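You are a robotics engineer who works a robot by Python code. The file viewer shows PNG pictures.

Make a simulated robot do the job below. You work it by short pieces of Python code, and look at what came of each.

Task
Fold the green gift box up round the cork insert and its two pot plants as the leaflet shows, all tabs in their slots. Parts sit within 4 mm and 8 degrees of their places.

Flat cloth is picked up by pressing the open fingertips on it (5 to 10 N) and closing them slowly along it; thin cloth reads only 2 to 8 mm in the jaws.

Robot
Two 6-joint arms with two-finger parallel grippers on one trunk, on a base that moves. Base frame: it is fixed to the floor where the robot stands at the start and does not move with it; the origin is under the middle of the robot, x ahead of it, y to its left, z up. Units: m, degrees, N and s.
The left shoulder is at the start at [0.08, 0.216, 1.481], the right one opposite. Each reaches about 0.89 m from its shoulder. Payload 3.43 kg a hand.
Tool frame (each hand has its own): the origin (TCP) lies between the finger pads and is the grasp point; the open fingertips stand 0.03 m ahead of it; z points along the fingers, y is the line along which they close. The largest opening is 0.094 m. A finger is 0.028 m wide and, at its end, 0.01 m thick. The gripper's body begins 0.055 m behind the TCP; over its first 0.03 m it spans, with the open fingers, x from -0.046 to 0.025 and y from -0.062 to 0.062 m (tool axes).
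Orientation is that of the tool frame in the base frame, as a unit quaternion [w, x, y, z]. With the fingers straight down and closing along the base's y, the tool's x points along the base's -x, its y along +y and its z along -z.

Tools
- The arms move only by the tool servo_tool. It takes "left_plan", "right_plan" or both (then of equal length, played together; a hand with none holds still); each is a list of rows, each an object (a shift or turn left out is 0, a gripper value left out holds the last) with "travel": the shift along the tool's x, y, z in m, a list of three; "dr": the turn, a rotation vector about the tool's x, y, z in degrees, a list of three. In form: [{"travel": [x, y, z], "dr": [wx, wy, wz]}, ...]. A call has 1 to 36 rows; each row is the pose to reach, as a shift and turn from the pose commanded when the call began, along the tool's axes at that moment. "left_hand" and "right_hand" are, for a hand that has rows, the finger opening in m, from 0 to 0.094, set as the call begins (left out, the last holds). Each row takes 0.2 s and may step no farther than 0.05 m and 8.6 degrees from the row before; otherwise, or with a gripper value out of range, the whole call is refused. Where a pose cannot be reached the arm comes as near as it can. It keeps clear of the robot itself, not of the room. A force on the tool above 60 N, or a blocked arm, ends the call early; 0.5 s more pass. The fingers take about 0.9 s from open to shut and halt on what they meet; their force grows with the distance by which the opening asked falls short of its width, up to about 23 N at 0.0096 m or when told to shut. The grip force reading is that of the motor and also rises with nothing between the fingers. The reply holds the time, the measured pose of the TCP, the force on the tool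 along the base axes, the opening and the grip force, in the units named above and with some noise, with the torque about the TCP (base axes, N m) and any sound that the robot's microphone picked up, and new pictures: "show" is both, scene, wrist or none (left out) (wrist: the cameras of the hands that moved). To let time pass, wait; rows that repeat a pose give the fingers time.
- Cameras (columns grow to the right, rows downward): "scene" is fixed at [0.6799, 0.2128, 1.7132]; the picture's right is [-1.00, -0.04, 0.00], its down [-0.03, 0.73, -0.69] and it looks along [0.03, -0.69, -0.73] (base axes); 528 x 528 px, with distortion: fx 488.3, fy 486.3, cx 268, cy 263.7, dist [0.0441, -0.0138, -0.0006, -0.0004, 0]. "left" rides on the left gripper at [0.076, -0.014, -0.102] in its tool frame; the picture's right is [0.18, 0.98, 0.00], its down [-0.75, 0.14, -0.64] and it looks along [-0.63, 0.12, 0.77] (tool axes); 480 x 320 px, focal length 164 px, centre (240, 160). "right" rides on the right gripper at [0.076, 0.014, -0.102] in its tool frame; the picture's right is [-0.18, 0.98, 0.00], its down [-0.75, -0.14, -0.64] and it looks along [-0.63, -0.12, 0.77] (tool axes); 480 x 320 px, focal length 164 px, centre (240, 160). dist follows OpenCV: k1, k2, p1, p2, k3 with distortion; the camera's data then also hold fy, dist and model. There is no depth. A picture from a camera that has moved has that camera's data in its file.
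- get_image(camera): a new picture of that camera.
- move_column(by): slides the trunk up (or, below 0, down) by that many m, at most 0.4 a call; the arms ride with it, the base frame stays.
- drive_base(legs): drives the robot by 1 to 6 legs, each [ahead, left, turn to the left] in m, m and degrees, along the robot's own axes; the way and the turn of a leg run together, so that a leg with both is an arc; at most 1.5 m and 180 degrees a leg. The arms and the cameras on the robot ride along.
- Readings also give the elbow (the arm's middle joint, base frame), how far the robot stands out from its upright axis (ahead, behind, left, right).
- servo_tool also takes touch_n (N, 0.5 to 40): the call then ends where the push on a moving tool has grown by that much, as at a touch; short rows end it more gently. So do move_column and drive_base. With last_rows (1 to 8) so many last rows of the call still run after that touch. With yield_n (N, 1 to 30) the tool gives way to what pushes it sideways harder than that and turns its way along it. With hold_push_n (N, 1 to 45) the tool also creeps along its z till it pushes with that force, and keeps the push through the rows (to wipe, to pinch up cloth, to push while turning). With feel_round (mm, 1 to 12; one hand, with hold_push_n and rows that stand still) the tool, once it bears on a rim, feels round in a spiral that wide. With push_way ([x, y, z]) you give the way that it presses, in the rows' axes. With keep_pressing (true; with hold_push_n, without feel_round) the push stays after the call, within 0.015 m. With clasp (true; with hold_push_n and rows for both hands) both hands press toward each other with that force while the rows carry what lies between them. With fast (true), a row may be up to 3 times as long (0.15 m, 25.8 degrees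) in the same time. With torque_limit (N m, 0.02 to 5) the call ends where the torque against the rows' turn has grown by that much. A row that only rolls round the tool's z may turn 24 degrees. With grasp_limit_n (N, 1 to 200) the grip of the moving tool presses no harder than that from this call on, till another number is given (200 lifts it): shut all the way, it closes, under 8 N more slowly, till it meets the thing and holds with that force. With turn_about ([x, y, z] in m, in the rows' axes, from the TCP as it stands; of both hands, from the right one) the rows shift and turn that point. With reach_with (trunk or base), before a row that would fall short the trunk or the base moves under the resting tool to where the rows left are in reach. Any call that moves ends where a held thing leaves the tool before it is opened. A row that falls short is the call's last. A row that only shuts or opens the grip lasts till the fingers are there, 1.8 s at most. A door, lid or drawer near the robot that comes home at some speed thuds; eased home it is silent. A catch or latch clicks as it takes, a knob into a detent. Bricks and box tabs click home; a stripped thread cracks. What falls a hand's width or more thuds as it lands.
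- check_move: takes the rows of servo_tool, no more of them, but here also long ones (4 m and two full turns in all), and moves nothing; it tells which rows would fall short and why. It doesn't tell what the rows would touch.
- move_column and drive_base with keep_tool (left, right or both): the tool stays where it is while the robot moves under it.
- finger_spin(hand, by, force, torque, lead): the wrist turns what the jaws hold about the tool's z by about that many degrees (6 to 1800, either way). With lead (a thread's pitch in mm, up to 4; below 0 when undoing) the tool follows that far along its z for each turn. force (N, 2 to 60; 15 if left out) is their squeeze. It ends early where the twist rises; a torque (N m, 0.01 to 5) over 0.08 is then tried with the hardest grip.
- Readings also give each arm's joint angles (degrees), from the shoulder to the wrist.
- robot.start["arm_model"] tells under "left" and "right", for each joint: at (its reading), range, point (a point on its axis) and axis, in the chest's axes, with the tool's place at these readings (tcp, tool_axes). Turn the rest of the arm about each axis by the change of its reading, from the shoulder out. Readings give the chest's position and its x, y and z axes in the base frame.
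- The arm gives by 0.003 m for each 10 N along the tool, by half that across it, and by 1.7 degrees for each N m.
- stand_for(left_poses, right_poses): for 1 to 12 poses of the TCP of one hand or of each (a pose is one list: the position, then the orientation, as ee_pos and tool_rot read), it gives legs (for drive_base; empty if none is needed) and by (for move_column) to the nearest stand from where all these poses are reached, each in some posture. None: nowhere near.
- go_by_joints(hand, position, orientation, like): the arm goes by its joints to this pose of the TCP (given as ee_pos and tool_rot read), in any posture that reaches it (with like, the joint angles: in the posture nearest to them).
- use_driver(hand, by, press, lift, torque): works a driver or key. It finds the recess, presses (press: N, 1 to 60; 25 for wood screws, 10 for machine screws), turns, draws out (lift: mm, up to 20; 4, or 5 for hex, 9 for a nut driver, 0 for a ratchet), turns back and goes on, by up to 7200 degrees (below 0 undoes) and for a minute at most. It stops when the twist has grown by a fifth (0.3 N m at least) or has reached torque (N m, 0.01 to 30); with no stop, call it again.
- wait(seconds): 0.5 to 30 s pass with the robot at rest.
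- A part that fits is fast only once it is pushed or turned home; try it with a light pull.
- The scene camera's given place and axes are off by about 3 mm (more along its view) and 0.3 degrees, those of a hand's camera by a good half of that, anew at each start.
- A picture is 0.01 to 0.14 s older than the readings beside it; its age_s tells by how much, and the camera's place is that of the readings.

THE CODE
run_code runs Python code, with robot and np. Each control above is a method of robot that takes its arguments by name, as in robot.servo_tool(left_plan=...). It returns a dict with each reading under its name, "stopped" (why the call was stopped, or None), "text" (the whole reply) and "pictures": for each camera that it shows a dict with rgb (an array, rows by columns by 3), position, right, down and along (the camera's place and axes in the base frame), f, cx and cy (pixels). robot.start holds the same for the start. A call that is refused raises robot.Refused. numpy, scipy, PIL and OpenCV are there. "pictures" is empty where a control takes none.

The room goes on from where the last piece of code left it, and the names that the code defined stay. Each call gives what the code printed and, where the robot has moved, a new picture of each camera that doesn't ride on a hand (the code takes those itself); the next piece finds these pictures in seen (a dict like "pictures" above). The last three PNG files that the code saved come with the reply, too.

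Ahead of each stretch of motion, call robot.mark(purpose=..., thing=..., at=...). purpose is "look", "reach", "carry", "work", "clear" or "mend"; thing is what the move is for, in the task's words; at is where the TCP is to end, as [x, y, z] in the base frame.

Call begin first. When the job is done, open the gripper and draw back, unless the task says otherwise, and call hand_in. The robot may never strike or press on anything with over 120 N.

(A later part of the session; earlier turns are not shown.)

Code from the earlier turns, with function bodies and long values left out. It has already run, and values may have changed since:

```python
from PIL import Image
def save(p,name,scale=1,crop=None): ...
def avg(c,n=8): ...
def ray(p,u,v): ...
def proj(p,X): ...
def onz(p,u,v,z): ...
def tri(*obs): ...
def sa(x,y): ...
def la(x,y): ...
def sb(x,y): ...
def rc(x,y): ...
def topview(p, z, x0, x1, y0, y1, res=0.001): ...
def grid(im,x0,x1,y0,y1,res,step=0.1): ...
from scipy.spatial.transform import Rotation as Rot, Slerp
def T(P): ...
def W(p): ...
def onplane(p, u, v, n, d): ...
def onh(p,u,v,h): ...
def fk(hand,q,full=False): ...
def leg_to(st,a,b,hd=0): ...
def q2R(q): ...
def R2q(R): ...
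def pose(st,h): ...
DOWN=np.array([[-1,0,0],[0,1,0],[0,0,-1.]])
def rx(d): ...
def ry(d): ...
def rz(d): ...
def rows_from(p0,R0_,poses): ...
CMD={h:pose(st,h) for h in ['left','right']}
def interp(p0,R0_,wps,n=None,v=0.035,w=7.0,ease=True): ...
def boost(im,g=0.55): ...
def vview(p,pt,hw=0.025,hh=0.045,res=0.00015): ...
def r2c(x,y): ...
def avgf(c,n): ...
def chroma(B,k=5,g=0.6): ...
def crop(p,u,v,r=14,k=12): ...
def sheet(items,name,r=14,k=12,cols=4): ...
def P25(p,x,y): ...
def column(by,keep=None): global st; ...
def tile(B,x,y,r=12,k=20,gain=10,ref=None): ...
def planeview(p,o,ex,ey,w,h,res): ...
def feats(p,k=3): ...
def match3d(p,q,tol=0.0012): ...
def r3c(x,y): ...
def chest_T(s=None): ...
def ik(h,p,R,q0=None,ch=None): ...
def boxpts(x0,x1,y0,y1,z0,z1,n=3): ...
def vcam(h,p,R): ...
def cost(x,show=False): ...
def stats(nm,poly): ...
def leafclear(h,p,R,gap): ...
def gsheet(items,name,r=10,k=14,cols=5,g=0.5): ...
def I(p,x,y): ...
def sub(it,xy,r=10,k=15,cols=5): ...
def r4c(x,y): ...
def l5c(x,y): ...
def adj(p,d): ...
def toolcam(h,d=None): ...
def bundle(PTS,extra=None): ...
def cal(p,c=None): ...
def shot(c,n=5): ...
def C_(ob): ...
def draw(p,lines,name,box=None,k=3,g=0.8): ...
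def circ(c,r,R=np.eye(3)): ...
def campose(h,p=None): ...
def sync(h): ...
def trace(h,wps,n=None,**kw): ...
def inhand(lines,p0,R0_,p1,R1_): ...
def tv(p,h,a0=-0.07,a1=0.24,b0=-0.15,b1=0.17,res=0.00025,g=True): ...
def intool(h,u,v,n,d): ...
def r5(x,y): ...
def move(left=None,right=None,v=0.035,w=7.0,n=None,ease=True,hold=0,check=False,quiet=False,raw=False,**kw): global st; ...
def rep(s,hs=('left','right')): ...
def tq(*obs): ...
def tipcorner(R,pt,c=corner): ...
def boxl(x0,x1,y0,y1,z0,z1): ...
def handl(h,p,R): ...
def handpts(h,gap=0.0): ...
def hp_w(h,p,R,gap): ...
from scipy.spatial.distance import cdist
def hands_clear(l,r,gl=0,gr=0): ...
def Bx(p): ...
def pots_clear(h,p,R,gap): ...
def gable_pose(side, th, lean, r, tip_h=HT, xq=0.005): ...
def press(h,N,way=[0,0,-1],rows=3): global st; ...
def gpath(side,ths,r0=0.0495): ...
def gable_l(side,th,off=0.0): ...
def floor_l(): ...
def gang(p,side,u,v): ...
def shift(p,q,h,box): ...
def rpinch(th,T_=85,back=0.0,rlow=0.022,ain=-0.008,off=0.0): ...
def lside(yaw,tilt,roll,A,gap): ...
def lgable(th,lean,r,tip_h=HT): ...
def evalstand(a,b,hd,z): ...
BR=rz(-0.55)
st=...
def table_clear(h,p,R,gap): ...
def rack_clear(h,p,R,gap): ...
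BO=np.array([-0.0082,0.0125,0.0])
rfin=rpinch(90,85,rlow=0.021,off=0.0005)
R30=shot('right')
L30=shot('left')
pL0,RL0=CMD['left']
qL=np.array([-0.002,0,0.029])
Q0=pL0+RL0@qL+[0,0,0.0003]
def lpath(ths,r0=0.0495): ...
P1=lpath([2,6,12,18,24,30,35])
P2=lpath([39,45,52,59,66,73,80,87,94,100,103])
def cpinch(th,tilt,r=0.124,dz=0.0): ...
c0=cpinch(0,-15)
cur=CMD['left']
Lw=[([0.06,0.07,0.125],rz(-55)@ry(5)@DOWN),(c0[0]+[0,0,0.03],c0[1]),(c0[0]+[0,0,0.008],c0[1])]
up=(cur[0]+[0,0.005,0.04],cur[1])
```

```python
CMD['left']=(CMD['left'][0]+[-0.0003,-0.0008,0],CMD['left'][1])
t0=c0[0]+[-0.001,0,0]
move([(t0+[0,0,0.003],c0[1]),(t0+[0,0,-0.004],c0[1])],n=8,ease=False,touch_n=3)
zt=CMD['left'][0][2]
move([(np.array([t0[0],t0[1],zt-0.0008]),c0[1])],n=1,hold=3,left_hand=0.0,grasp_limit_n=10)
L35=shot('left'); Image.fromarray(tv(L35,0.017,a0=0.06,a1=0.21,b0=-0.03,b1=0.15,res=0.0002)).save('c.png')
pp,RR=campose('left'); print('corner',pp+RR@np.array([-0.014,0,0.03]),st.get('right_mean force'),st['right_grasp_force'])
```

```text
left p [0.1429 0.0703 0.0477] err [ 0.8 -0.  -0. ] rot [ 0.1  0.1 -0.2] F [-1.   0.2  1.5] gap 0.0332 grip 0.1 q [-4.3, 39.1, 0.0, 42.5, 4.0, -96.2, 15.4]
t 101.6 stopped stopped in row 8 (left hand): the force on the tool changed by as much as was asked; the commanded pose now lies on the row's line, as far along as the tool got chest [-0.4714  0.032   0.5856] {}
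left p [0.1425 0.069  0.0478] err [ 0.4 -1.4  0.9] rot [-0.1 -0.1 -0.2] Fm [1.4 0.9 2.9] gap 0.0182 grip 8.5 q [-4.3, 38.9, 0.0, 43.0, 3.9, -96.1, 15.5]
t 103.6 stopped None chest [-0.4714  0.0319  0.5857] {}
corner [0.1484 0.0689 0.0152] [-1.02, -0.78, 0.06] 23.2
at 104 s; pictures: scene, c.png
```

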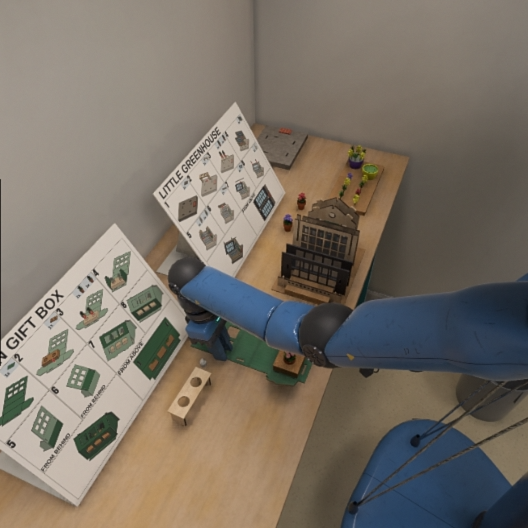

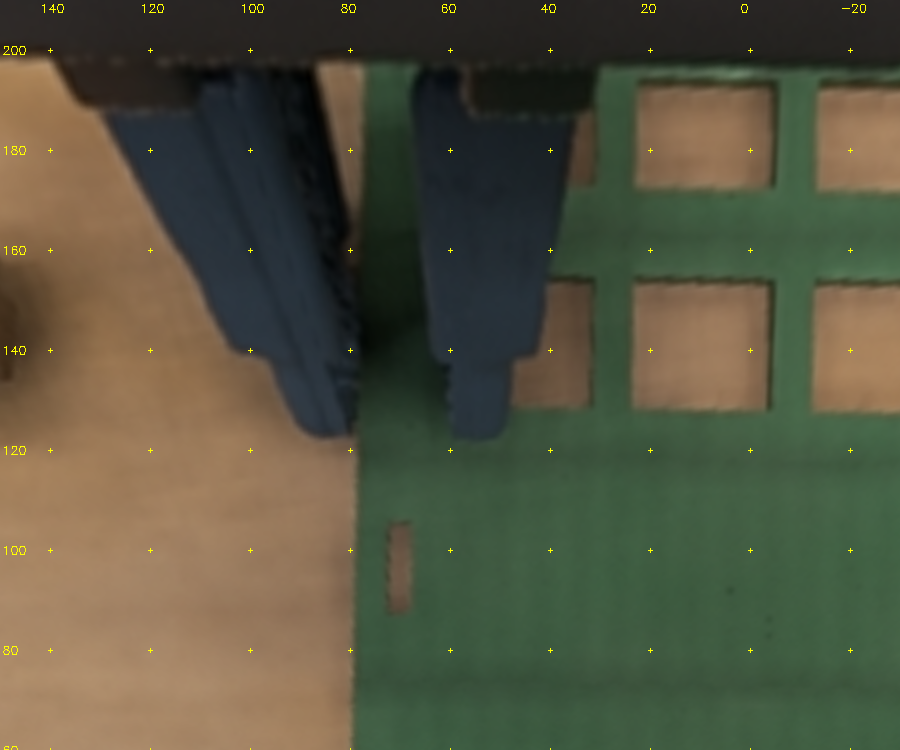

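```python
LEN=[0.0505,0.045,0.045,0.049]
def chain2d(th,L=LEN):
    P=[np.array([0.0305,0.016])]; c=0
    for t,l in zip(th,L):
        c+=np.radians(t); P.append(P[-1]+l*np.array([np.cos(c),np.sin(c)]))
    return np.array(P)
def chain_l(th):
    P=chain2d(th); out=[[Bx([a,s*0.0685,h]) for a,h in P] for s in (1,-1)]
    return out+[[Bx([a,s*0.0685,h]) for s in (1,-1)] for a,h in P[-1:]]
qC=np.array([-0.0118,0,0.0295]); QC0=CMD['left'][0]+CMD['left'][1]@qC+[0,0,0.0006]; LP=[0.0505,0.045,0.0278]
def cpose(t1,f2=0.35,f3=0.12):
    th=[t1,f2*t1,f3*t1]; d=chain2d(th,LP)[-1]-chain2d([0,0,0],LP)[-1]
    R=BR@ry(15-0.68*sum(th))@DOWN; return QC0+BR@np.array([d[0],0,d[1]])-R@qC,R
P1=[cpose(t) for t in (1,4,9,15,21,27,33,38,41)]; P2=[cpose(t) for t in (44,50,56,62,68,74,78,80)]
print(min(hands_clear(l,CMD['right'],0.02,0) for l in P1+P2))
if move(P1+P2,raw=True,check=True):
    robot.mark(purpose='work',thing='back wall of the gift box',at=W(P2[-1][0]).tolist())
    move(P1,raw=True,hold=2); print(st.get('right_mean force'),st['right_ft_torque'],st['left_ft_torque'])
    L36=shot('left'); ML=[gable_l(1,44),gable_l(-1,90),floor_l()]
    draw(L36,ML+chain_l([41,14,5,0]),'l.png',None,2.5,0.7)
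    draw(shot('scene'),ML+chain_l([41,14,5,0]),'a.png',(190,250,370,420),6,0.7)
    draw(shot('right'),ML+chain_l([41,14,5,0]),'r.png',(170,60,420,220),5,0.6)
```

```text
0.03608155642326559
None every row is in reach
left p [0.0749 0.0712 0.1324] err [-1.6  0.2  0.8] rot [ 0.2 -0.3  0.2] Fm [3.  1.6 0.8] gap 0.0182 grip 8.3 q [-13.3, 3.6, 0.0, 109.2, -10.9, -88.7, 22.7]
t 106.0 stopped None chest [-0.4711  0.0319  0.5857] {}
[-3.38, -0.83, -0.14] [-0.05, 0.02, 0.14] [-0.01, -0.12, 0.03]
at 106 s; pictures: scene, l.png, a.png, r.png
```

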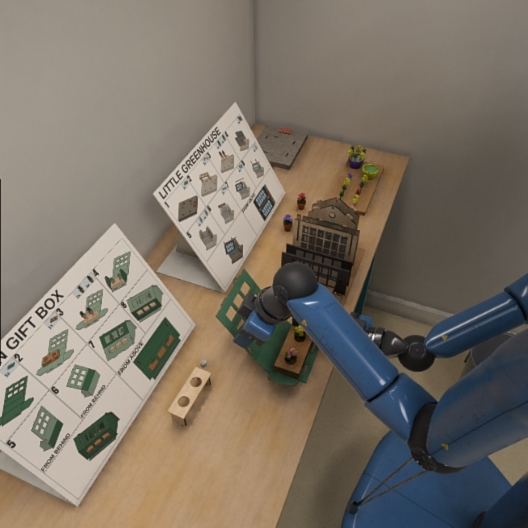

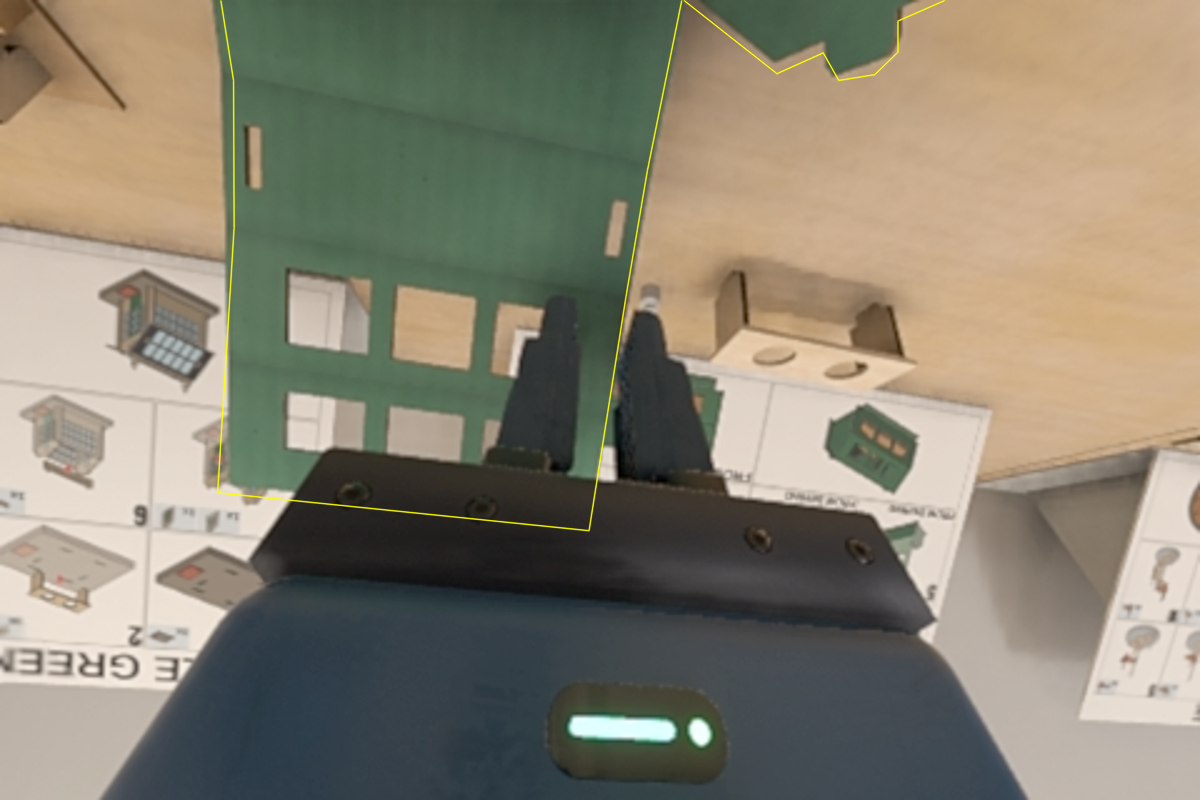

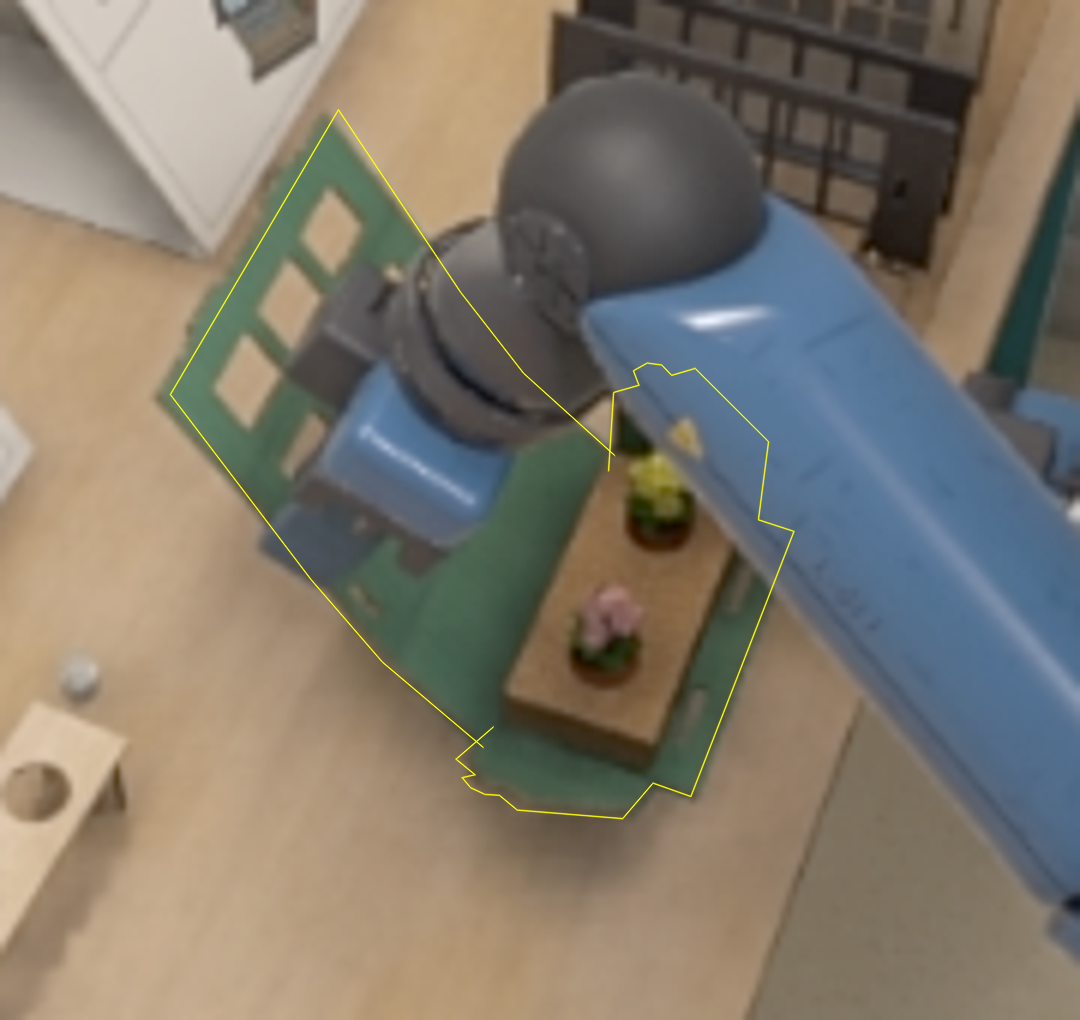

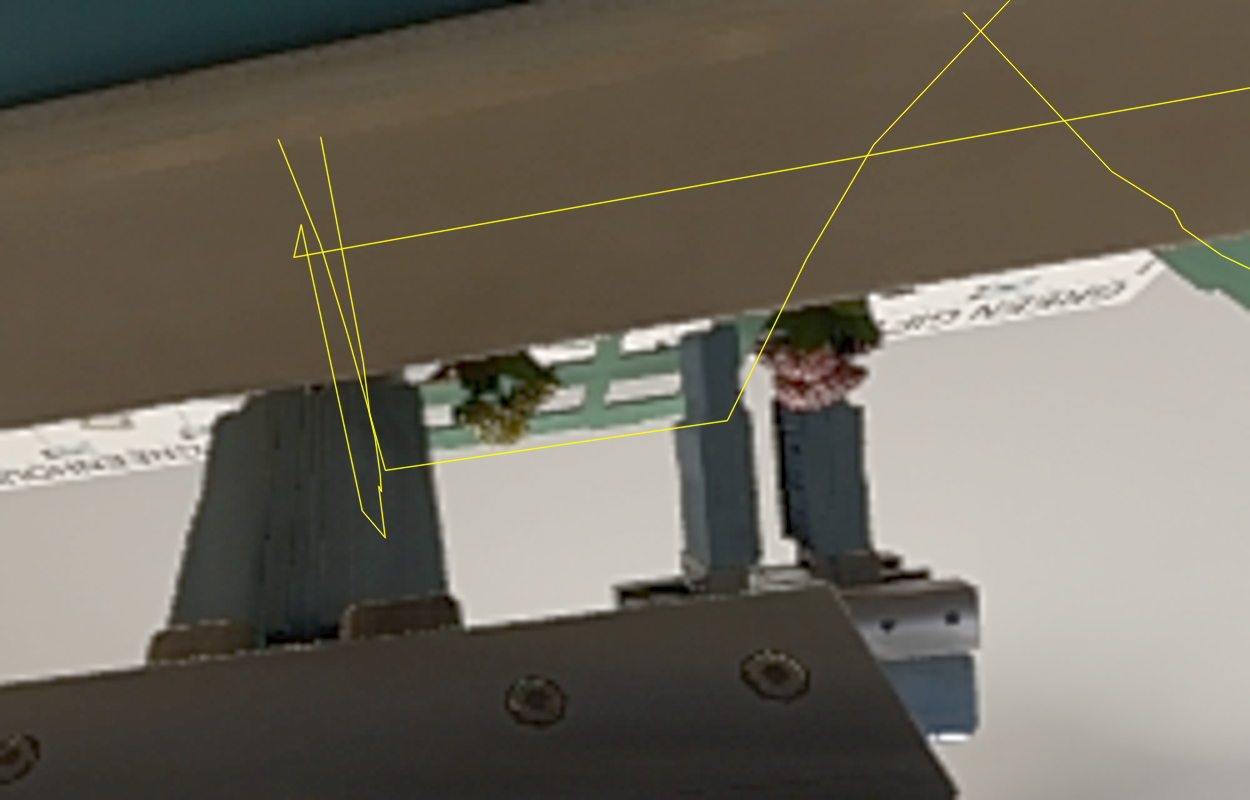

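```python
def cpose3(th):
    d=chain2d(th,LP)[-1]-chain2d([0,0,0],LP)[-1]
    R=BR@ry(15-0.68*sum(th))@DOWN; return QC0+BR@np.array([d[0],0.0004,d[1]])-R@qC,R
ta=np.array([41,14.35,4.92]); tb=np.array([86,26,1.])
P2=[cpose3(ta+(tb-ta)*s) for s in (0.06,0.19,0.33,0.47,0.61,0.75,0.87,0.96,1)]
print(min(hands_clear(l,CMD['right'],0.02,0) for l in P2))
if move(P2,raw=True,check=True):
    move(P2,raw=True,hold=2); print(st.get('right_mean force'),st['right_ft_torque'],st['left_ft_torque'],st['right_finger_gap'])
    L37=shot('left')
    draw(L37,ML+chain_l([86,26,1,0]),'l.png',None,2.5,0.7)
    draw(shot('scene'),ML+chain_l([86,26,1,0]),'a.png',(220,230,400,400),6,0.7)
    draw(shot('right'),ML+chain_l([86,26,1,0]),'r.png',(170,60,420,220),5,0.6)
```

```text
0.04246973059024589
None every row is in reach
left p [-0.0338  0.0716  0.1365] err [-0.6 -0.8 -0.7] rot [-0.1 -0.5 -0. ] Fm [1.8 2.4 1.9] gap 0.018 grip 8.6 q [-37.2, -24.6, 0.0, 119.7, -52.4, -57.1, 62.9]
t 108.5 stopped None chest [-0.4712  0.0319  0.5857] {}
[-2.55, -1.18, 0.05] [0.04, -0.02, 0.17] [-0.02, -0.09, 0.03] 0.0021
at 109 s; pictures: scene, l.png, a.png, r.png
```

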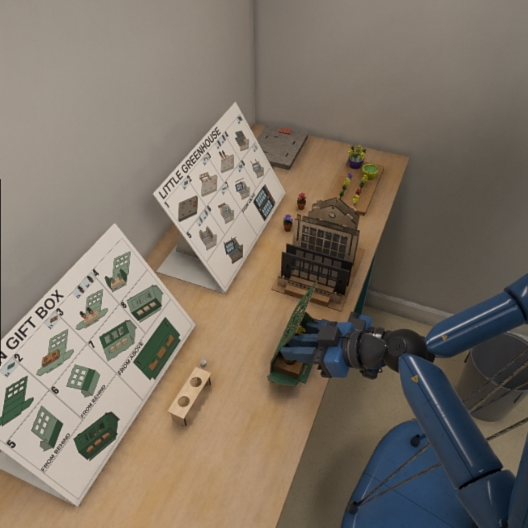

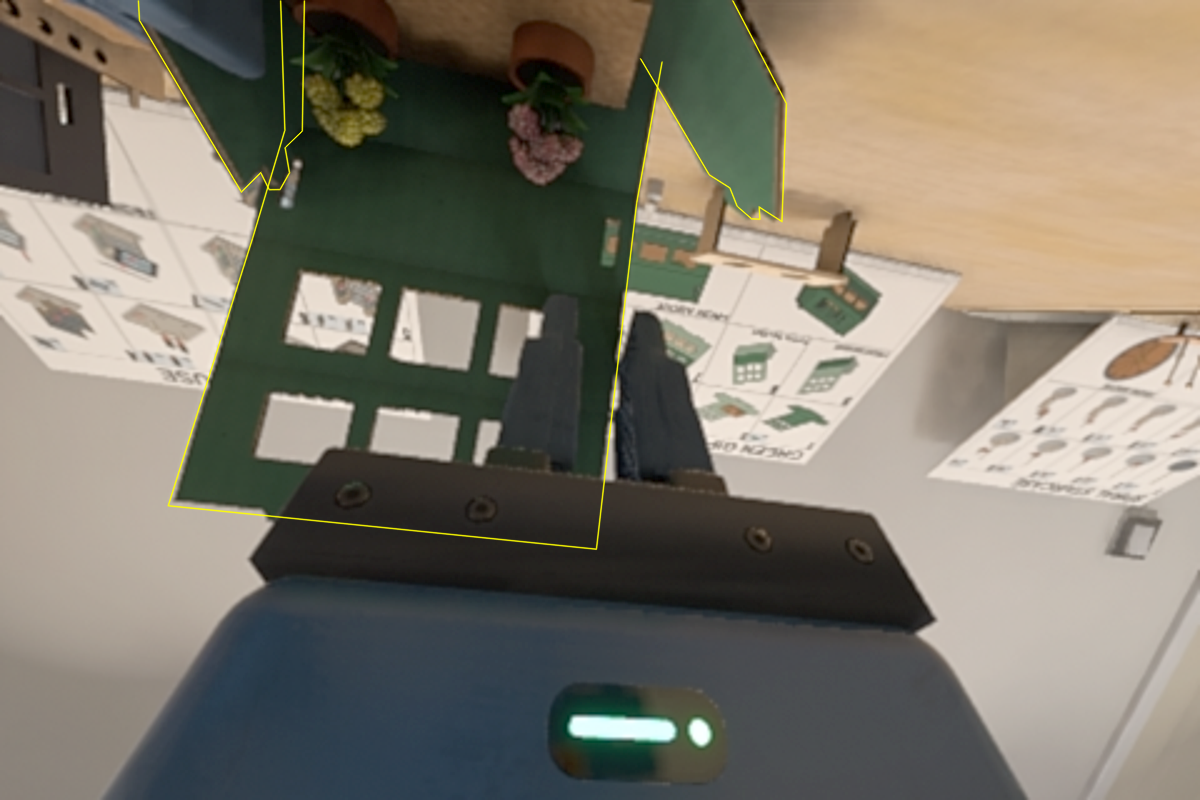

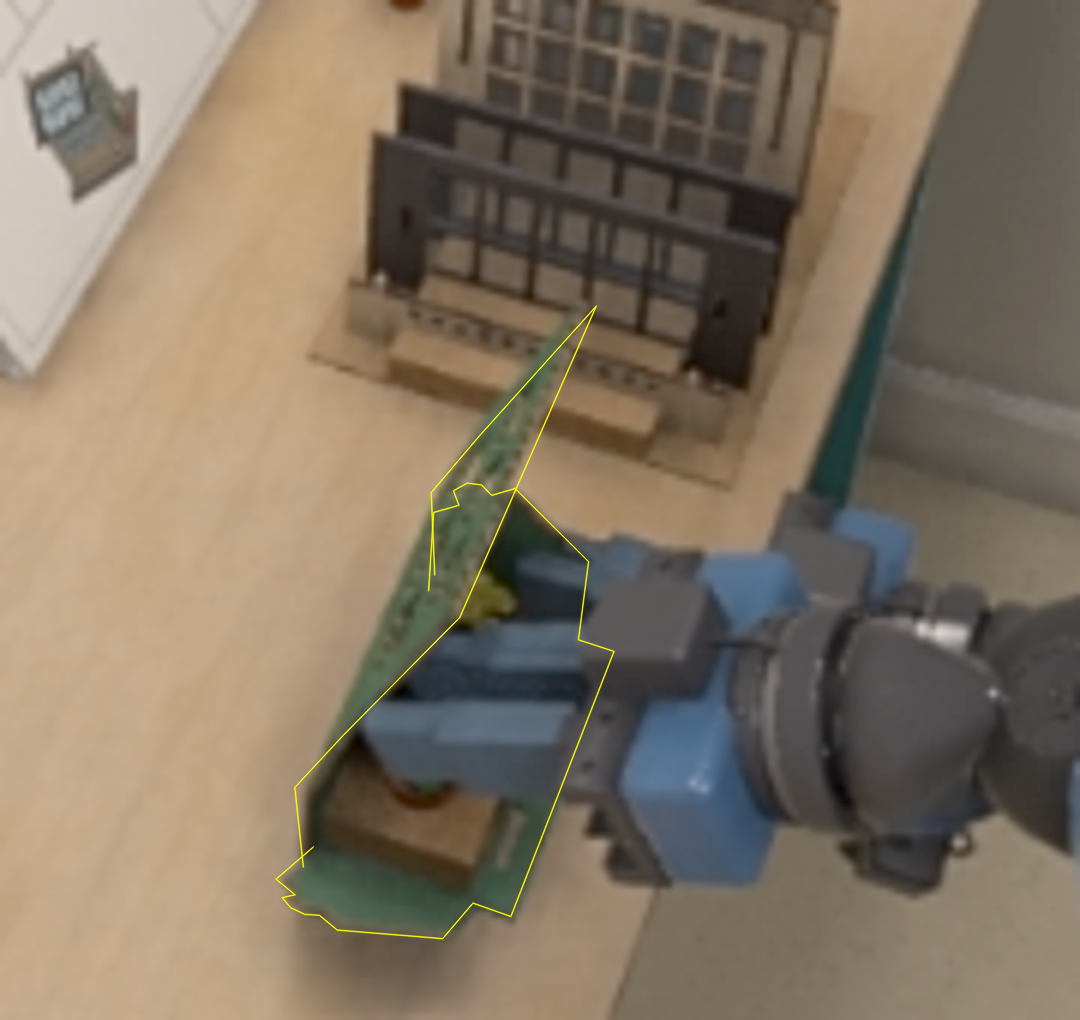

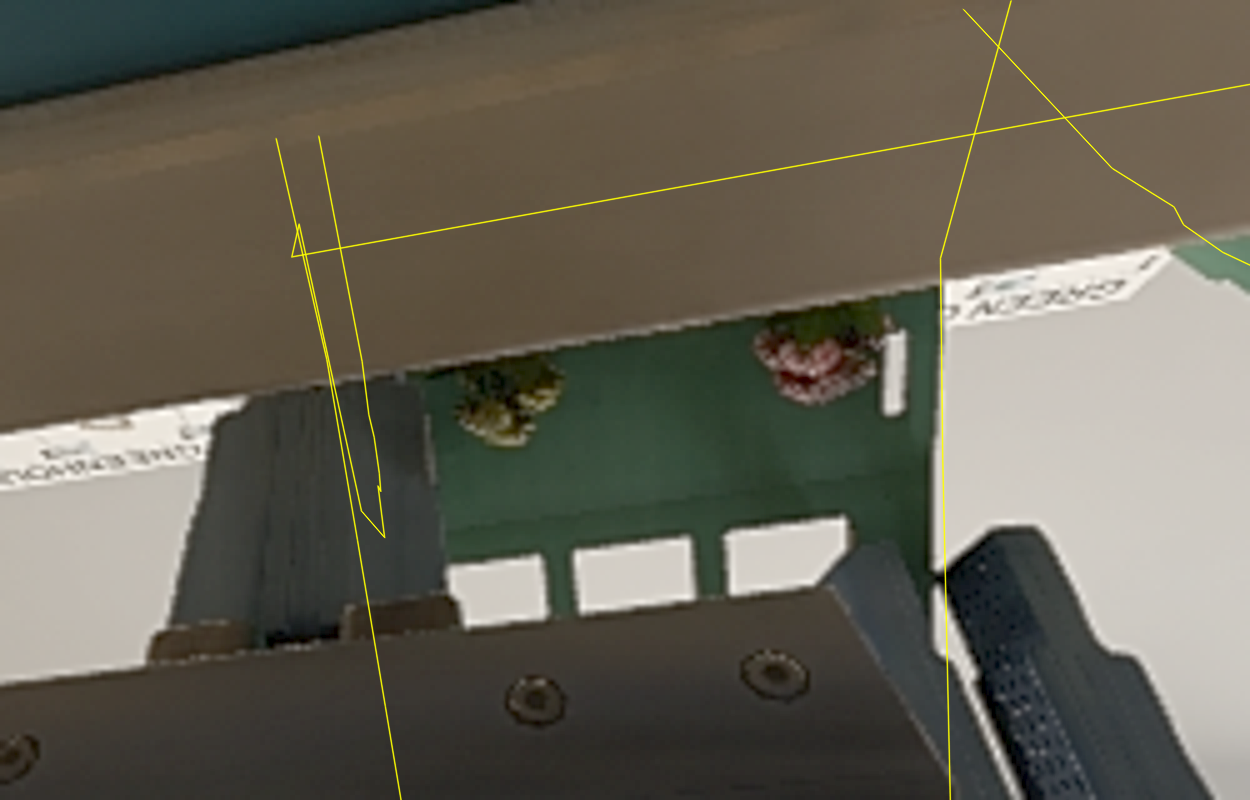

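```python
draw(L37,[],'a.png',(80,45,150,110),14,0.55)
tc=np.array([50,16,1.])
P3=[cpose3(tb+(tc-tb)*s) for s in (0.1,0.3,0.5,0.7,0.9,1)]
robot.mark(purpose='clear',thing='back wall of the gift box',at=W(P3[-1][0]).tolist())
move(P3,raw=True)
cur=CMD['left']; out=(cur[0]-0.012*cur[1][:,2]+[-0.004,0,0.003],cur[1])
move([cur,cur,cur,out],raw=True,left_hand=0.030)
L38=shot('left'); S38=shot('scene')
draw(L38,ML+chain_l([38,12,0,0]),'l.png',None,2.5,0.7)
draw(S38,ML+chain_l([38,12,0,0]),'b.png',(190,250,370,420),6,0.7);
```

```text
left p [0.0606 0.07   0.1405] err [ 1.5 -1.5 -0.3] rot [ 0.3 -0.1 -0.1] F [2.1 1.9 1.1] gap 0.018 grip 9.2 q [-15.4, -0.2, 0.0, 113.8, -13.5, -86.0, 24.4]
t 110.2 stopped None chest [-0.471   0.032   0.5857] {}
left p [0.0496 0.0679 0.1539] err [ 0.7 -3.7 -0.2] rot [ 0.3 -0.  -0.1] F [0.3 0.7 0.4] gap 0.0301 grip 0.0 q [-16.4, -0.8, 0.0, 116.9, -14.0, -88.6, 24.6]
t 111.6 stopped None chest [-0.4717  0.032   0.5857] {}
at 112 s; pictures: scene, a.png, l.png, b.png
```

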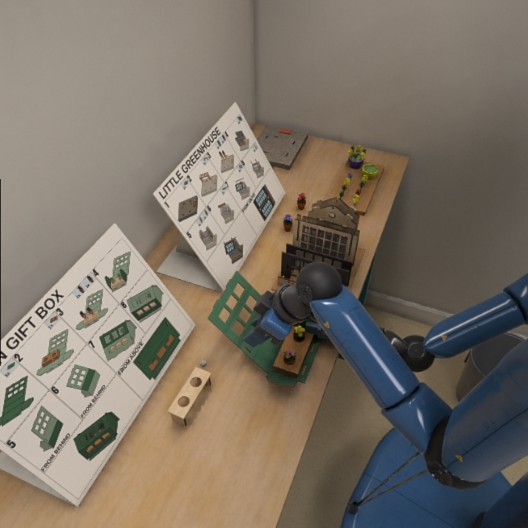

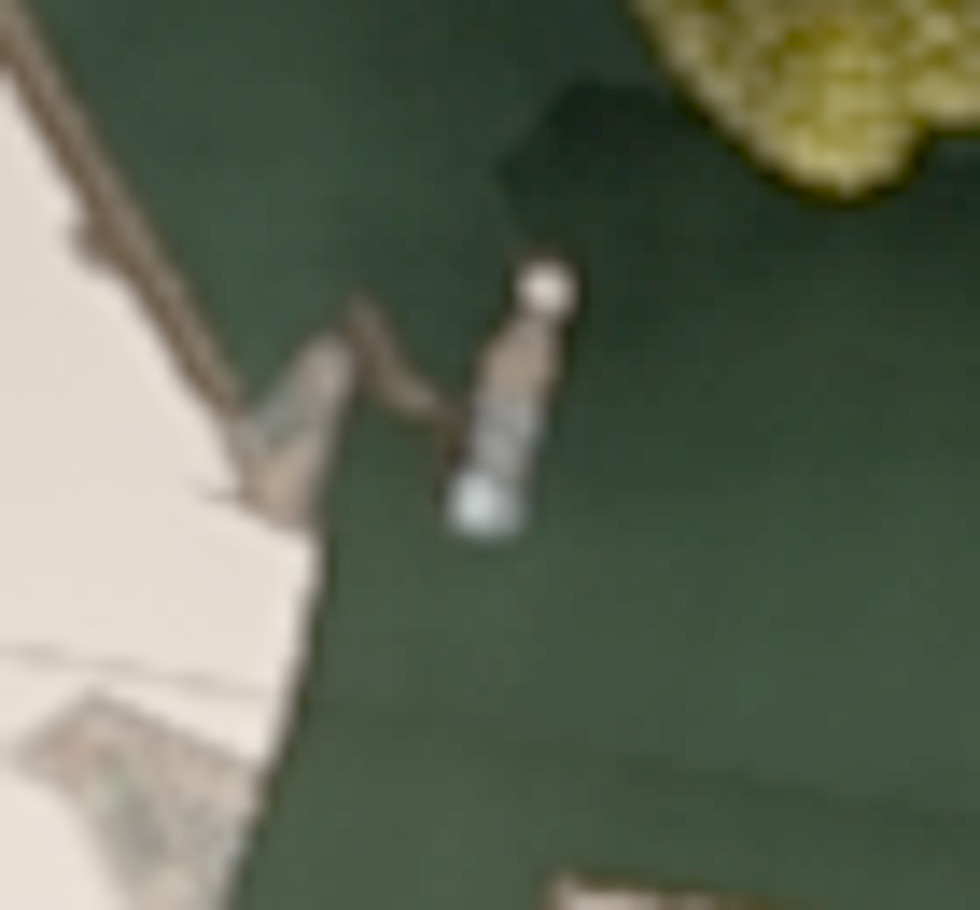

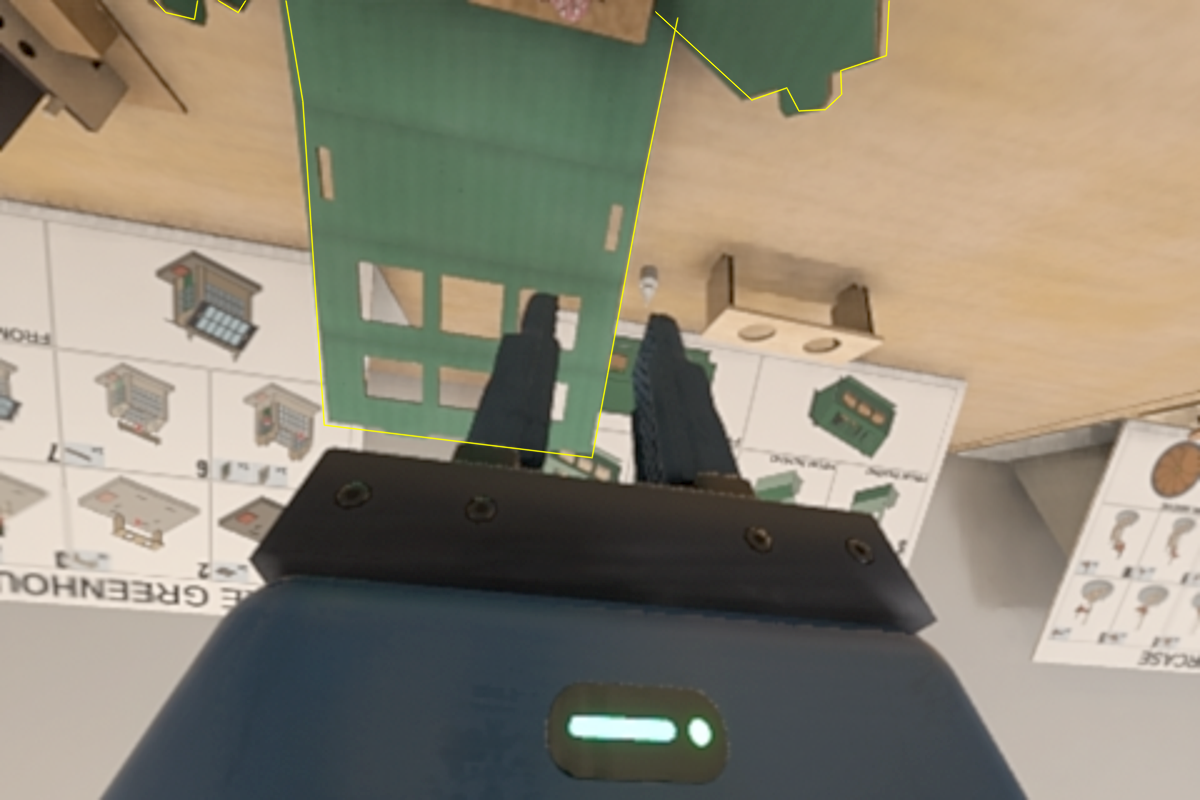

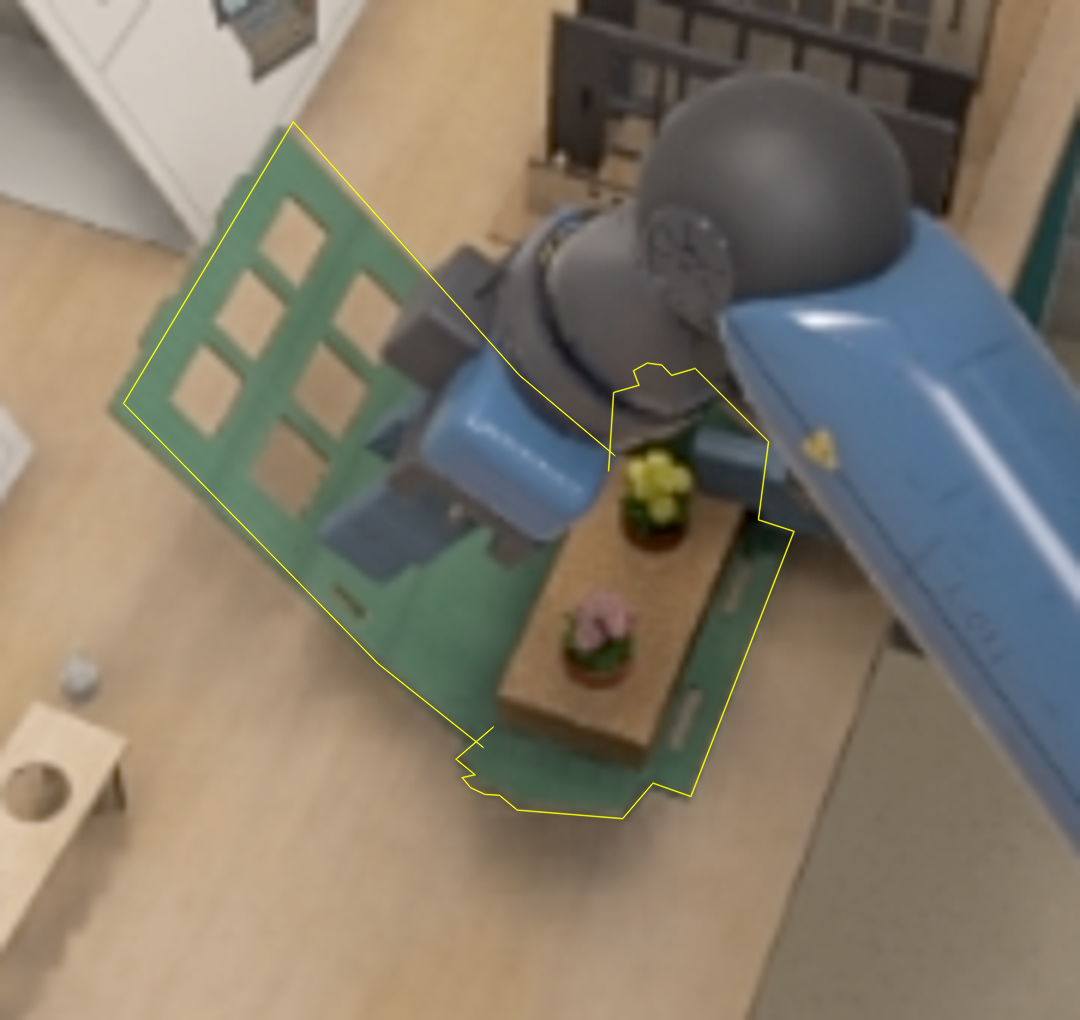

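```python
CMD['left']=(CMD['left'][0]+[0.0005,-0.0015,0],CMD['left'][1])
def sidep(A,tilt,roll,gap,yaw=-90):
    R=BR@rz(yaw)@ry(-tilt)@DOWN@rz(roll)
    return Bx(np.array(A)/1000+[0,0,0.017])-R@np.array([-0.014,-gap/2,0.03]),R
def toB(P): return ((np.asarray(P)-BO)@BR-[0,0,0.017])*1000
def refs(p,R,gap): return toB(p+R@np.array([-0.014,-gap/2,0.03])),toB(p+R@np.array([-0.014,gap/2,0.03]))
def misc_clear(h,p,R,gap):
    A,r=hp_w(h,p,R,gap); out=[]
    for lo,hi in [([0.122,0.138,0],[0.185,0.265,0.06]),([0.155,0.098,0],[0.178,0.122,0.045])]:
        d=np.maximum(0,np.maximum(np.array(lo)-A,A-np.array(hi))); out.append((np.linalg.norm(d,axis=1)-r).min())
    return round(float(min(out)),4)
def gable_clear(p,R,gap,th=44):
    A,r=hp_w('left',p,R,gap); t=np.radians(th)
    G=np.array([Bx([a,0.061+rr*np.cos(t),0.016+rr*np.sin(t)]) for a in np.arange(-.03,.0301,.003) for rr in np.arange(0,.0801,.003) if rr<=0.08-abs(a)+(0.007 if a>0.008 else 0)])
    return round(float((cdist(A,G).min(1)-r).min()),4)
K0a=sidep([10,140,55],52,-10,.094); K0=sidep([10,108,30],52,-10,.094); K0b=sidep([10,88,36],52,-10,.094); K1=sidep([10,70,40],52,-10,.094)
K2=sidep([5,72,48],57,-35,.070); K3=sidep([0,68,54],62,-60,.045); K4=sidep([-1,64,56],65,-70,.038); K5=sidep([-11,62,49.5],65,-70,.038)
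mid=(np.array([0.03,0.15,0.145]),Slerp([0,1],Rot.from_matrix([CMD['left'][1],K0a[1]]))(0.7).as_matrix())
cur=CMD['left']; q=st['left_joint angles']; allp=[]
for wps,gap,v in [([mid,K0a,K0],.094,0.025),([K0b,K1],.094,0.01),([K2],.07,0.01),([K3],.045,0.01),([K4],.038,0.01),([K5],.038,0.01)]:
    ps=interp(*cur,wps,interp(*cur,wps,v=v),v=v); print('gap',gap)
    for p,R in [cur]+ps:
        q,e,pts=ik('left',p,R,q); A_,B_=refs(p,R,gap)
        print(np.round(A_),np.round(B_),'g%.0f'%np.degrees(np.arctan2(A_[2],A_[1]-62)),np.round(q),'e%.1f'%e,table_clear('left',p,R,gap),misc_clear('left',p,R,gap),gable_clear(p,R,gap))
    cur=ps[-1]; allp+=wps
move(allp,raw=True,check=True)
```

```text
gap 0.094
[ 84.  11. 118.] [ 84. 105. 118.] g113 [-16.  -1.   0. 117. -13. -89.  24.] e0.0 0.1061 0.0884 0.0711
[ 81.  14. 119.] [ 86. 108. 117.] g112 [-14.  -2.   0. 118. -11. -87.  20.] e0.0 0.1048 0.086 0.0711
[ 73.  20. 120.] [ 89. 113. 116.] g109 [-10.  -4.   0. 120.  -4. -84.  11.] e0.0 0.1022 0.0815 0.0718
[ 65.  27. 120.] [ 91. 117. 114.] g106 [ -5.  -6.   0. 121.   3. -81.   2.] e0.0 0.0998 0.0777 0.0731
[ 56.  35. 121.] [ 93. 121. 113.] g103 [ -0.  -7.   0. 121.  11. -81.  -8.] e0.0 0.0977 0.0742 0.0749
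[ 48.  43. 122.] [ 94. 124. 111.] g99 [  5.  -8.   0. 121.  19. -81. -19.] e0.0 0.0957 0.0709 0.0769
[ 39.  52. 123.] [ 95. 127. 110.] g95 [  9.  -7.   0. 120.  26. -83. -29.] e0.0 0.094 0.068 0.0749
[ 30.  62. 123.] [ 94. 130. 110.] g90 [ 14.  -6.   0. 118.  33. -86. -38.] e0.0 0.0925 0.0653 0.067
[ 22.  73. 124.] [ 93. 132. 109.] g85 [ 18.  -5.   0. 115.  39. -90. -47.] e0.0 0.0913 0.0634 0.0599
[ 13.  84. 124.] [ 91. 135. 109.] g80 [ 21.  -3.   0. 112.  43. -95. -55.] e0.0 0.0904 0.0621 0.0542
[ 11.  98. 108.] [ 95. 138.  93.] g72 [ 24.  -1.   0. 106.  47. -97. -64.] e0.0 0.0739 0.0464 0.0351
[ 10. 112.  90.] [ 98. 142.  75.] g61 [  26.    3.    0.   97.   49. -100.  -73.] e0.0 0.0551 0.0318 0.0196
[ 10. 127.  71.] [101. 146.  57.] g48 [  28.    6.    0.   89.   51. -102.  -83.] e0.0 0.0365 0.0212 0.0185
[ 10. 137.  53.] [103. 147.  40.] g35 [  29.   10.    0.   80.   51. -104.  -91.] e0.0 0.0187 0.0126 0.0188
[ 10. 118.  38.] [103. 128.  25.] g34 [  26.    9.    0.   78.   51. -100.  -91.] e0.0 0.0036 0.0112 0.01
[ 10. 108.  30.] [103. 118.  17.] g33 [ 25.   9.   0.  77.  51. -98. -92.] e0.0 -0.004 0.0112 0.0087
gap 0.094
[ 10. 108.  30.] [103. 118.  17.] g33 [ 25.   9.   0.  77.  51. -98. -92.] e0.0 -0.004 0.0112 0.0087
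[ 10. 103.  31.] [103. 113.  19.] g37 [ 24.   9.   0.  77.  51. -98. -91.] e0.0 -0.0025 0.0113 0.0044
[10. 94. 34.] [103. 104.  21.] g47 [ 23.   9.   0.  78.  51. -97. -90.] e0.0 0.0003 0.0114 0.0014
[10. 84. 37.] [103.  94.  24.] g59 [ 22.   8.   0.  79.  51. -96. -88.] e0.0 0.0028 0.0124 0.001
[10. 75. 39.] [103.  85.  26.] g72 [ 20.   8.   0.  80.  51. -96. -87.] e0.0 0.005 0.0134 0.0007
[10. 70. 40.] [103.  80.  27.] g79 [ 20.   8.   0.  80.  52. -95. -87.] e0.0 0.006 0.0145 0.001
gap 0.07
[22. 71. 38.] [91. 79. 29.] g76 [ 20.   8.   0.  80.  52. -95. -87.] e0.0 0.0077 0.0264 0.0007
[19. 71. 40.] [88. 81. 27.] g77 [ 20.   7.   0.  81.  52. -96. -84.] e0.0 0.0055 0.0292 0.0005
[15. 71. 42.] [81. 85. 23.] g78 [ 21.   6.   0.  81.  53. -96. -78.] e0.0 0.0014 0.0341 0.0008
[11. 71. 45.] [74. 88. 20.] g78 [ 21.   6.   0.  81.  54. -97. -73.] e0.0 -0.0024 0.0411 0.0006
[ 7. 72. 47.] [66. 92. 16.] g78 [ 22.   5.   0.  81.  55. -97. -68.] e0.0 -0.006 0.0467 0.0011
[ 5. 72. 48.] [62. 94. 14.] g78 [ 23.   4.   0.  82.  56. -97. -65.] e0.0 -0.0077 0.0491 0.0006
gap 0.045
[15. 76. 42.] [52. 90. 20.] g72 [ 23.   4.   0.  82.  56. -97. -65.] e0.0 -0.0017 0.0491 0.0001
[13. 75. 44.] [49. 90. 20.] g74 [ 23.   4.   0.  82.  57. -98. -62.] e0.0 -0.0016 0.0519 0.0007
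[ 9. 73. 47.] [41. 89. 20.] g77 [ 23.   3.   0.  83.  58. -98. -56.] e0.0 -0.0011 0.0588 0.0018
[ 5. 71. 50.] [34. 88. 20.] g80 [ 23.   2.   0.  83.  59. -98. -50.] e0.0 -0.0003 0.0672 0.0055
[ 2. 69. 53.] [26. 87. 20.] g83 [ 24.   1.   0.  84.  60. -99. -44.] e0.0 0.0009 0.0767 0.0032
[ 0. 68. 54.] [23. 86. 20.] g84 [ 24.   0.   0.  85.  61. -99. -41.] e0.0 0.0016 0.0818 0.0032
gap 0.038
[ 2. 69. 51.] [21. 85. 22.] g82 [ 24.   0.   0.  85.  61. -99. -41.] e0.0 0.0043 0.0818 0.0004
[ 1. 68. 53.] [19. 83. 23.] g83 [ 24.  -0.   0.  85.  61. -99. -38.] e0.0 0.0052 0.0848 0.0015
[-0. 65. 55.] [14. 81. 23.] g87 [ 24.  -0.   0.  85.  63. -99. -33.] e0.0 0.0073 0.0908 0.0011
[-1. 64. 56.] [12. 79. 24.] g88 [ 24.  -1.   0.  85.  63. -99. -31.] e0.0 0.0084 0.0918 0.0007
gap 0.038
[-1. 64. 56.] [12. 79. 24.] g88 [ 24.  -1.   0.  85.  63. -99. -31.] e0.0 0.0084 0.0918 0.0007
[-4. 63. 54.] [ 9. 79. 22.] g88 [ 24.  -1.   0.  85.  63. -99. -31.] e0.0 0.0068 0.0937 0.0006
[-8. 62. 51.] [ 4. 78. 19.] g89 [ 24.  -2.   0.  85.  63. -98. -32.] e0.0 0.0036 0.0976 0.0012
[-11.  62.  50.] [ 2. 77. 17.] g90 [ 24.  -2.   0.  85.  63. -98. -32.] e0.0 0.0019 0.0997 0.0007
None every row is in reach
at 112 s; pictures: scene
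```

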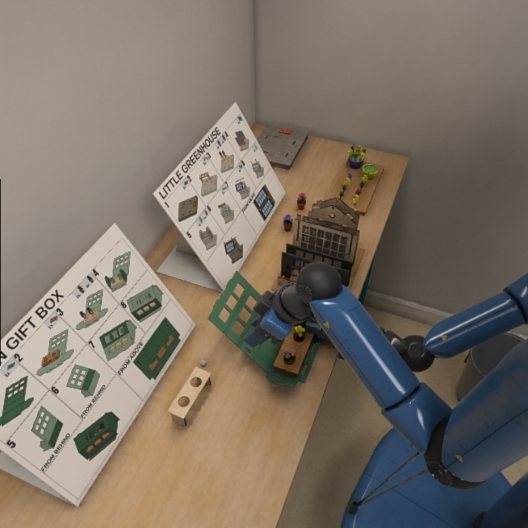

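```python
def sidep(A,tilt,roll,gap,yaw=-90):
    R=BR@rz(yaw)@ry(-tilt)@DOWN@rz(180+roll)
    return Bx(np.array(A)/1000+[0,0,0.017])-R@np.array([0.014,gap/2,0.03]),R
def refs(p,R,gap): return toB(p+R@np.array([0.014,gap/2,0.03])),toB(p+R@np.array([0.014,-gap/2,0.03]))
K0a=sidep([8,140,52],60,12,.094); K0=sidep([8,110,33],60,12,.094); K0b=sidep([8,88,38],60,12,.094); K1=sidep([8,70,39],60,12,.094)
K2=sidep([5,72,48],62,35,.070); K3=sidep([0,68,54],64,60,.045); K4=sidep([-1,64,56],65,70,.038); K5=sidep([-11,62,49.5],65,70,.038)
Rmid=BR@rz(-50)@ry(-45)@DOWN@rz(-95)
mid=(np.array([0.04,0.15,0.15]),Rmid)
cur=CMD['left']; q=st['left_joint angles']; allp=[]
for wps,gap,v in [([mid,K0a,K0],.094,0.025),([K0b,K1],.094,0.01),([K2],.07,0.01),([K3],.045,0.01),([K4],.038,0.01),([K5],.038,0.01)]:
    ps=interp(*cur,wps,interp(*cur,wps,v=v,w=8),v=v,w=8); print('gap',gap)
    for p,R in [cur]+ps:
        q,e,pts=ik('left',p,R,q); A_,B_=refs(p,R,gap)
        print(np.round(A_),np.round(B_),'g%.0f'%np.degrees(np.arctan2(A_[2],A_[1]-62)),np.round(q),'e%.1f'%e,table_clear('left',p,R,gap),misc_clear('left',p,R,gap),gable_clear(p,R,gap))
    cur=ps[-1]; allp+=wps
move(allp,raw=True,check=True)
```

```text
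gap 0.094
[ 60. 105. 104.] [ 60.  11. 104.] g67 [-16.  -1.   0. 117. -13. -89.  24.] e0.0 0.1061 0.0884 0.0711
[ 58. 108. 101.] [ 61.  14. 107.] g65 [-14.  -1.   0. 118. -10. -88.  26.] e0.0 0.1026 0.086 0.0669
[ 53. 114.  96.] [ 62.  21. 112.] g62 [-10.  -2.   0. 119.  -4. -88.  28.] e0.0 0.096 0.0829 0.0589
[ 48. 118.  91.] [ 63.  29. 117.] g58 [ -6.  -3.   0. 120.   2. -87.  31.] e0.0 0.0901 0.0813 0.0518
[ 43. 122.  87.] [ 65.  38. 123.] g55 [ -1.  -4.   0. 120.   8. -87.  33.] e0.0 0.0851 0.0811 0.0456
[ 38. 126.  84.] [ 67.  48. 128.] g53 [  3.  -5.   0. 120.  15. -86.  35.] e0.0 0.0809 0.0822 0.0405
[ 34. 129.  81.] [ 69.  58. 133.] g51 [  8.  -6.   0. 120.  21. -85.  37.] e0.0 0.0778 0.0837 0.0365
[ 31. 131.  80.] [ 71.  70. 139.] g49 [ 12.  -7.   0. 119.  27. -84.  39.] e0.0 0.0757 0.0857 0.0338
[ 28. 134.  79.] [ 74.  82. 143.] g48 [ 16.  -7.   0. 118.  34. -84.  41.] e0.0 0.0744 0.0881 0.0323
[ 24. 135.  77.] [ 76.  92. 142.] g47 [ 19.  -7.   0. 116.  38. -85.  44.] e0.0 0.0683 0.0901 0.0292
[ 20. 135.  71.] [ 80.  97. 132.] g44 [ 21.  -4.   0. 112.  41. -89.  47.] e0.0 0.0593 0.0882 0.0245
[ 16. 135.  66.] [ 84. 103. 123.] g42 [ 23.  -2.   0. 107.  44. -93.  51.] e0.0 0.0515 0.0747 0.0217
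[ 13. 135.  62.] [ 87. 108. 113.] g40 [ 25.   1.   0. 102.  47. -96.  54.] e0.0 0.0449 0.0616 0.02
[ 10. 135.  59.] [ 91. 114. 102.] g39 [ 26.   3.   0.  96.  50. -99.  58.] e0.0 0.0394 0.0491 0.0192
[  9. 136.  56.] [ 94. 119.  92.] g37 [  27.    6.    0.   90.   53. -101.   61.] e0.0 0.0348 0.036 0.0196
[  8. 138.  54.] [ 97. 125.  81.] g35 [  29.    8.    0.   83.   55. -103.   63.] e0.0 0.0313 0.0232 0.0209
[  8. 140.  52.] [100. 130.  69.] g34 [  30.   11.    0.   76.   58. -104.   66.] e0.0 0.0286 0.0141 0.0228
[  8. 120.  40.] [100. 111.  56.] g34 [  27.   11.    0.   74.   58. -101.   65.] e0.0 0.016 0.0084 0.0121
[  8. 110.  33.] [100. 100.  50.] g35 [ 26.  10.   0.  73.  58. -99.  65.] e0.0 0.0095 0.0082 0.0097
gap 0.094
[  8. 110.  33.] [100. 100.  50.] g35 [ 26.  10.   0.  73.  58. -99.  65.] e0.0 0.0095 0.0082 0.0097
[  8. 106.  34.] [100.  96.  51.] g38 [ 25.  10.   0.  74.  58. -99.  65.] e0.0 0.0104 0.0084 0.0063
[ 8. 98. 36.] [100.  88.  53.] g45 [ 24.  10.   0.  74.  59. -98.  66.] e0.0 0.0122 0.0089 0.001
[ 8. 90. 37.] [100.  80.  54.] g53 [ 23.   9.   0.  75.  59. -98.  67.] e0.0 0.014 0.012 0.0006
[ 8. 82. 38.] [100.  72.  55.] g62 [ 22.   9.   0.  76.  59. -97.  68.] e0.0 0.0148 0.0151 0.0004
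[ 8. 74. 39.] [100.  64.  56.] g73 [ 21.   9.   0.  76.  59. -96.  69.] e0.0 0.0153 0.0195 0.0008
[ 8. 70. 39.] [100.  60.  56.] g78 [ 20.   9.   0.  76.  59. -95.  69.] e0.0 0.0155 0.021 0.0004
gap 0.07
[20. 69. 41.] [88. 61. 54.] g81 [ 20.   9.   0.  76.  59. -95.  69.] e0.0 0.0176 0.0262 0.0005
[17. 69. 42.] [84. 60. 59.] g80 [ 20.   8.   0.  78.  60. -96.  66.] e0.0 0.0185 0.0323 0.0004
[12. 70. 45.] [76. 57. 69.] g79 [ 21.   7.   0.  80.  60. -96.  59.] e0.0 0.0206 0.0457 0.0006
[ 7. 72. 47.] [67. 54. 79.] g79 [ 21.   6.   0.  82.  61. -97.  52.] e0.0 0.0232 0.052 0.0003
[ 5. 72. 48.] [62. 53. 83.] g78 [ 21.   6.   0.  82.  61. -98.  49.] e0.0 0.0247 0.0552 0.0003
gap 0.045
[15. 69. 54.] [52. 57. 77.] g83 [ 21.   6.   0.  82.  61. -98.  49.] e0.0 0.031 0.0552 0.0008
[13. 69. 54.] [48. 56. 79.] g83 [ 21.   5.   0.  83.  62. -98.  46.] e0.0 0.0313 0.0575 0.0003
[ 9. 69. 54.] [41. 54. 82.] g83 [ 21.   5.   0.  84.  62. -98.  40.] e0.0 0.0321 0.0629 0.0009
[ 5. 68. 54.] [34. 53. 85.] g83 [ 21.   4.   0.  85.  63. -98.  34.] e0.0 0.0332 0.0688 0.0003
[ 2. 68. 54.] [26. 51. 88.] g84 [ 21.   3.   0.  86.  63. -98.  28.] e0.0 0.0347 0.0751 0.0011
[-0. 68. 54.] [23. 51. 89.] g84 [ 21.   3.   0.  87.  64. -98.  25.] e0.0 0.0356 0.0773 0.001
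gap 0.038
[ 2. 67. 57.] [21. 52. 86.] g85 [ 21.   3.   0.  87.  64. -98.  25.] e0.0 0.0384 0.0773 0.0025
[ 1. 66. 57.] [19. 51. 87.] g86 [ 21.   3.   0.  87.  64. -98.  23.] e0.0 0.0389 0.0785 0.0035
[-0. 65. 56.] [14. 50. 88.] g87 [ 21.   2.   0.  87.  64. -98.  18.] e0.0 0.0401 0.0798 0.0042
[-1. 64. 56.] [12. 49. 88.] g88 [ 21.   2.   0.  87.  65. -98.  15.] e0.0 0.0408 0.0802 0.0049
gap 0.038
[-1. 64. 56.] [12. 49. 88.] g88 [ 21.   2.   0.  87.  65. -98.  15.] e0.0 0.0408 0.0802 0.0049
[-3. 64. 54.] [ 9. 48. 87.] g88 [ 21.   2.   0.  87.  65. -98.  15.] e0.0 0.0392 0.0819 0.0034
[-9. 62. 51.] [ 4. 47. 83.] g89 [ 21.   1.   0.  88.  65. -98.  15.] e0.0 0.0359 0.0854 0.0014
[-11.  62.  49.] [ 2. 47. 82.] g90 [ 21.   1.   0.  88.  64. -98.  14.] e0.0 0.0343 0.0872 0.0015
None every row is in reach
at 112 s; pictures: scene
```

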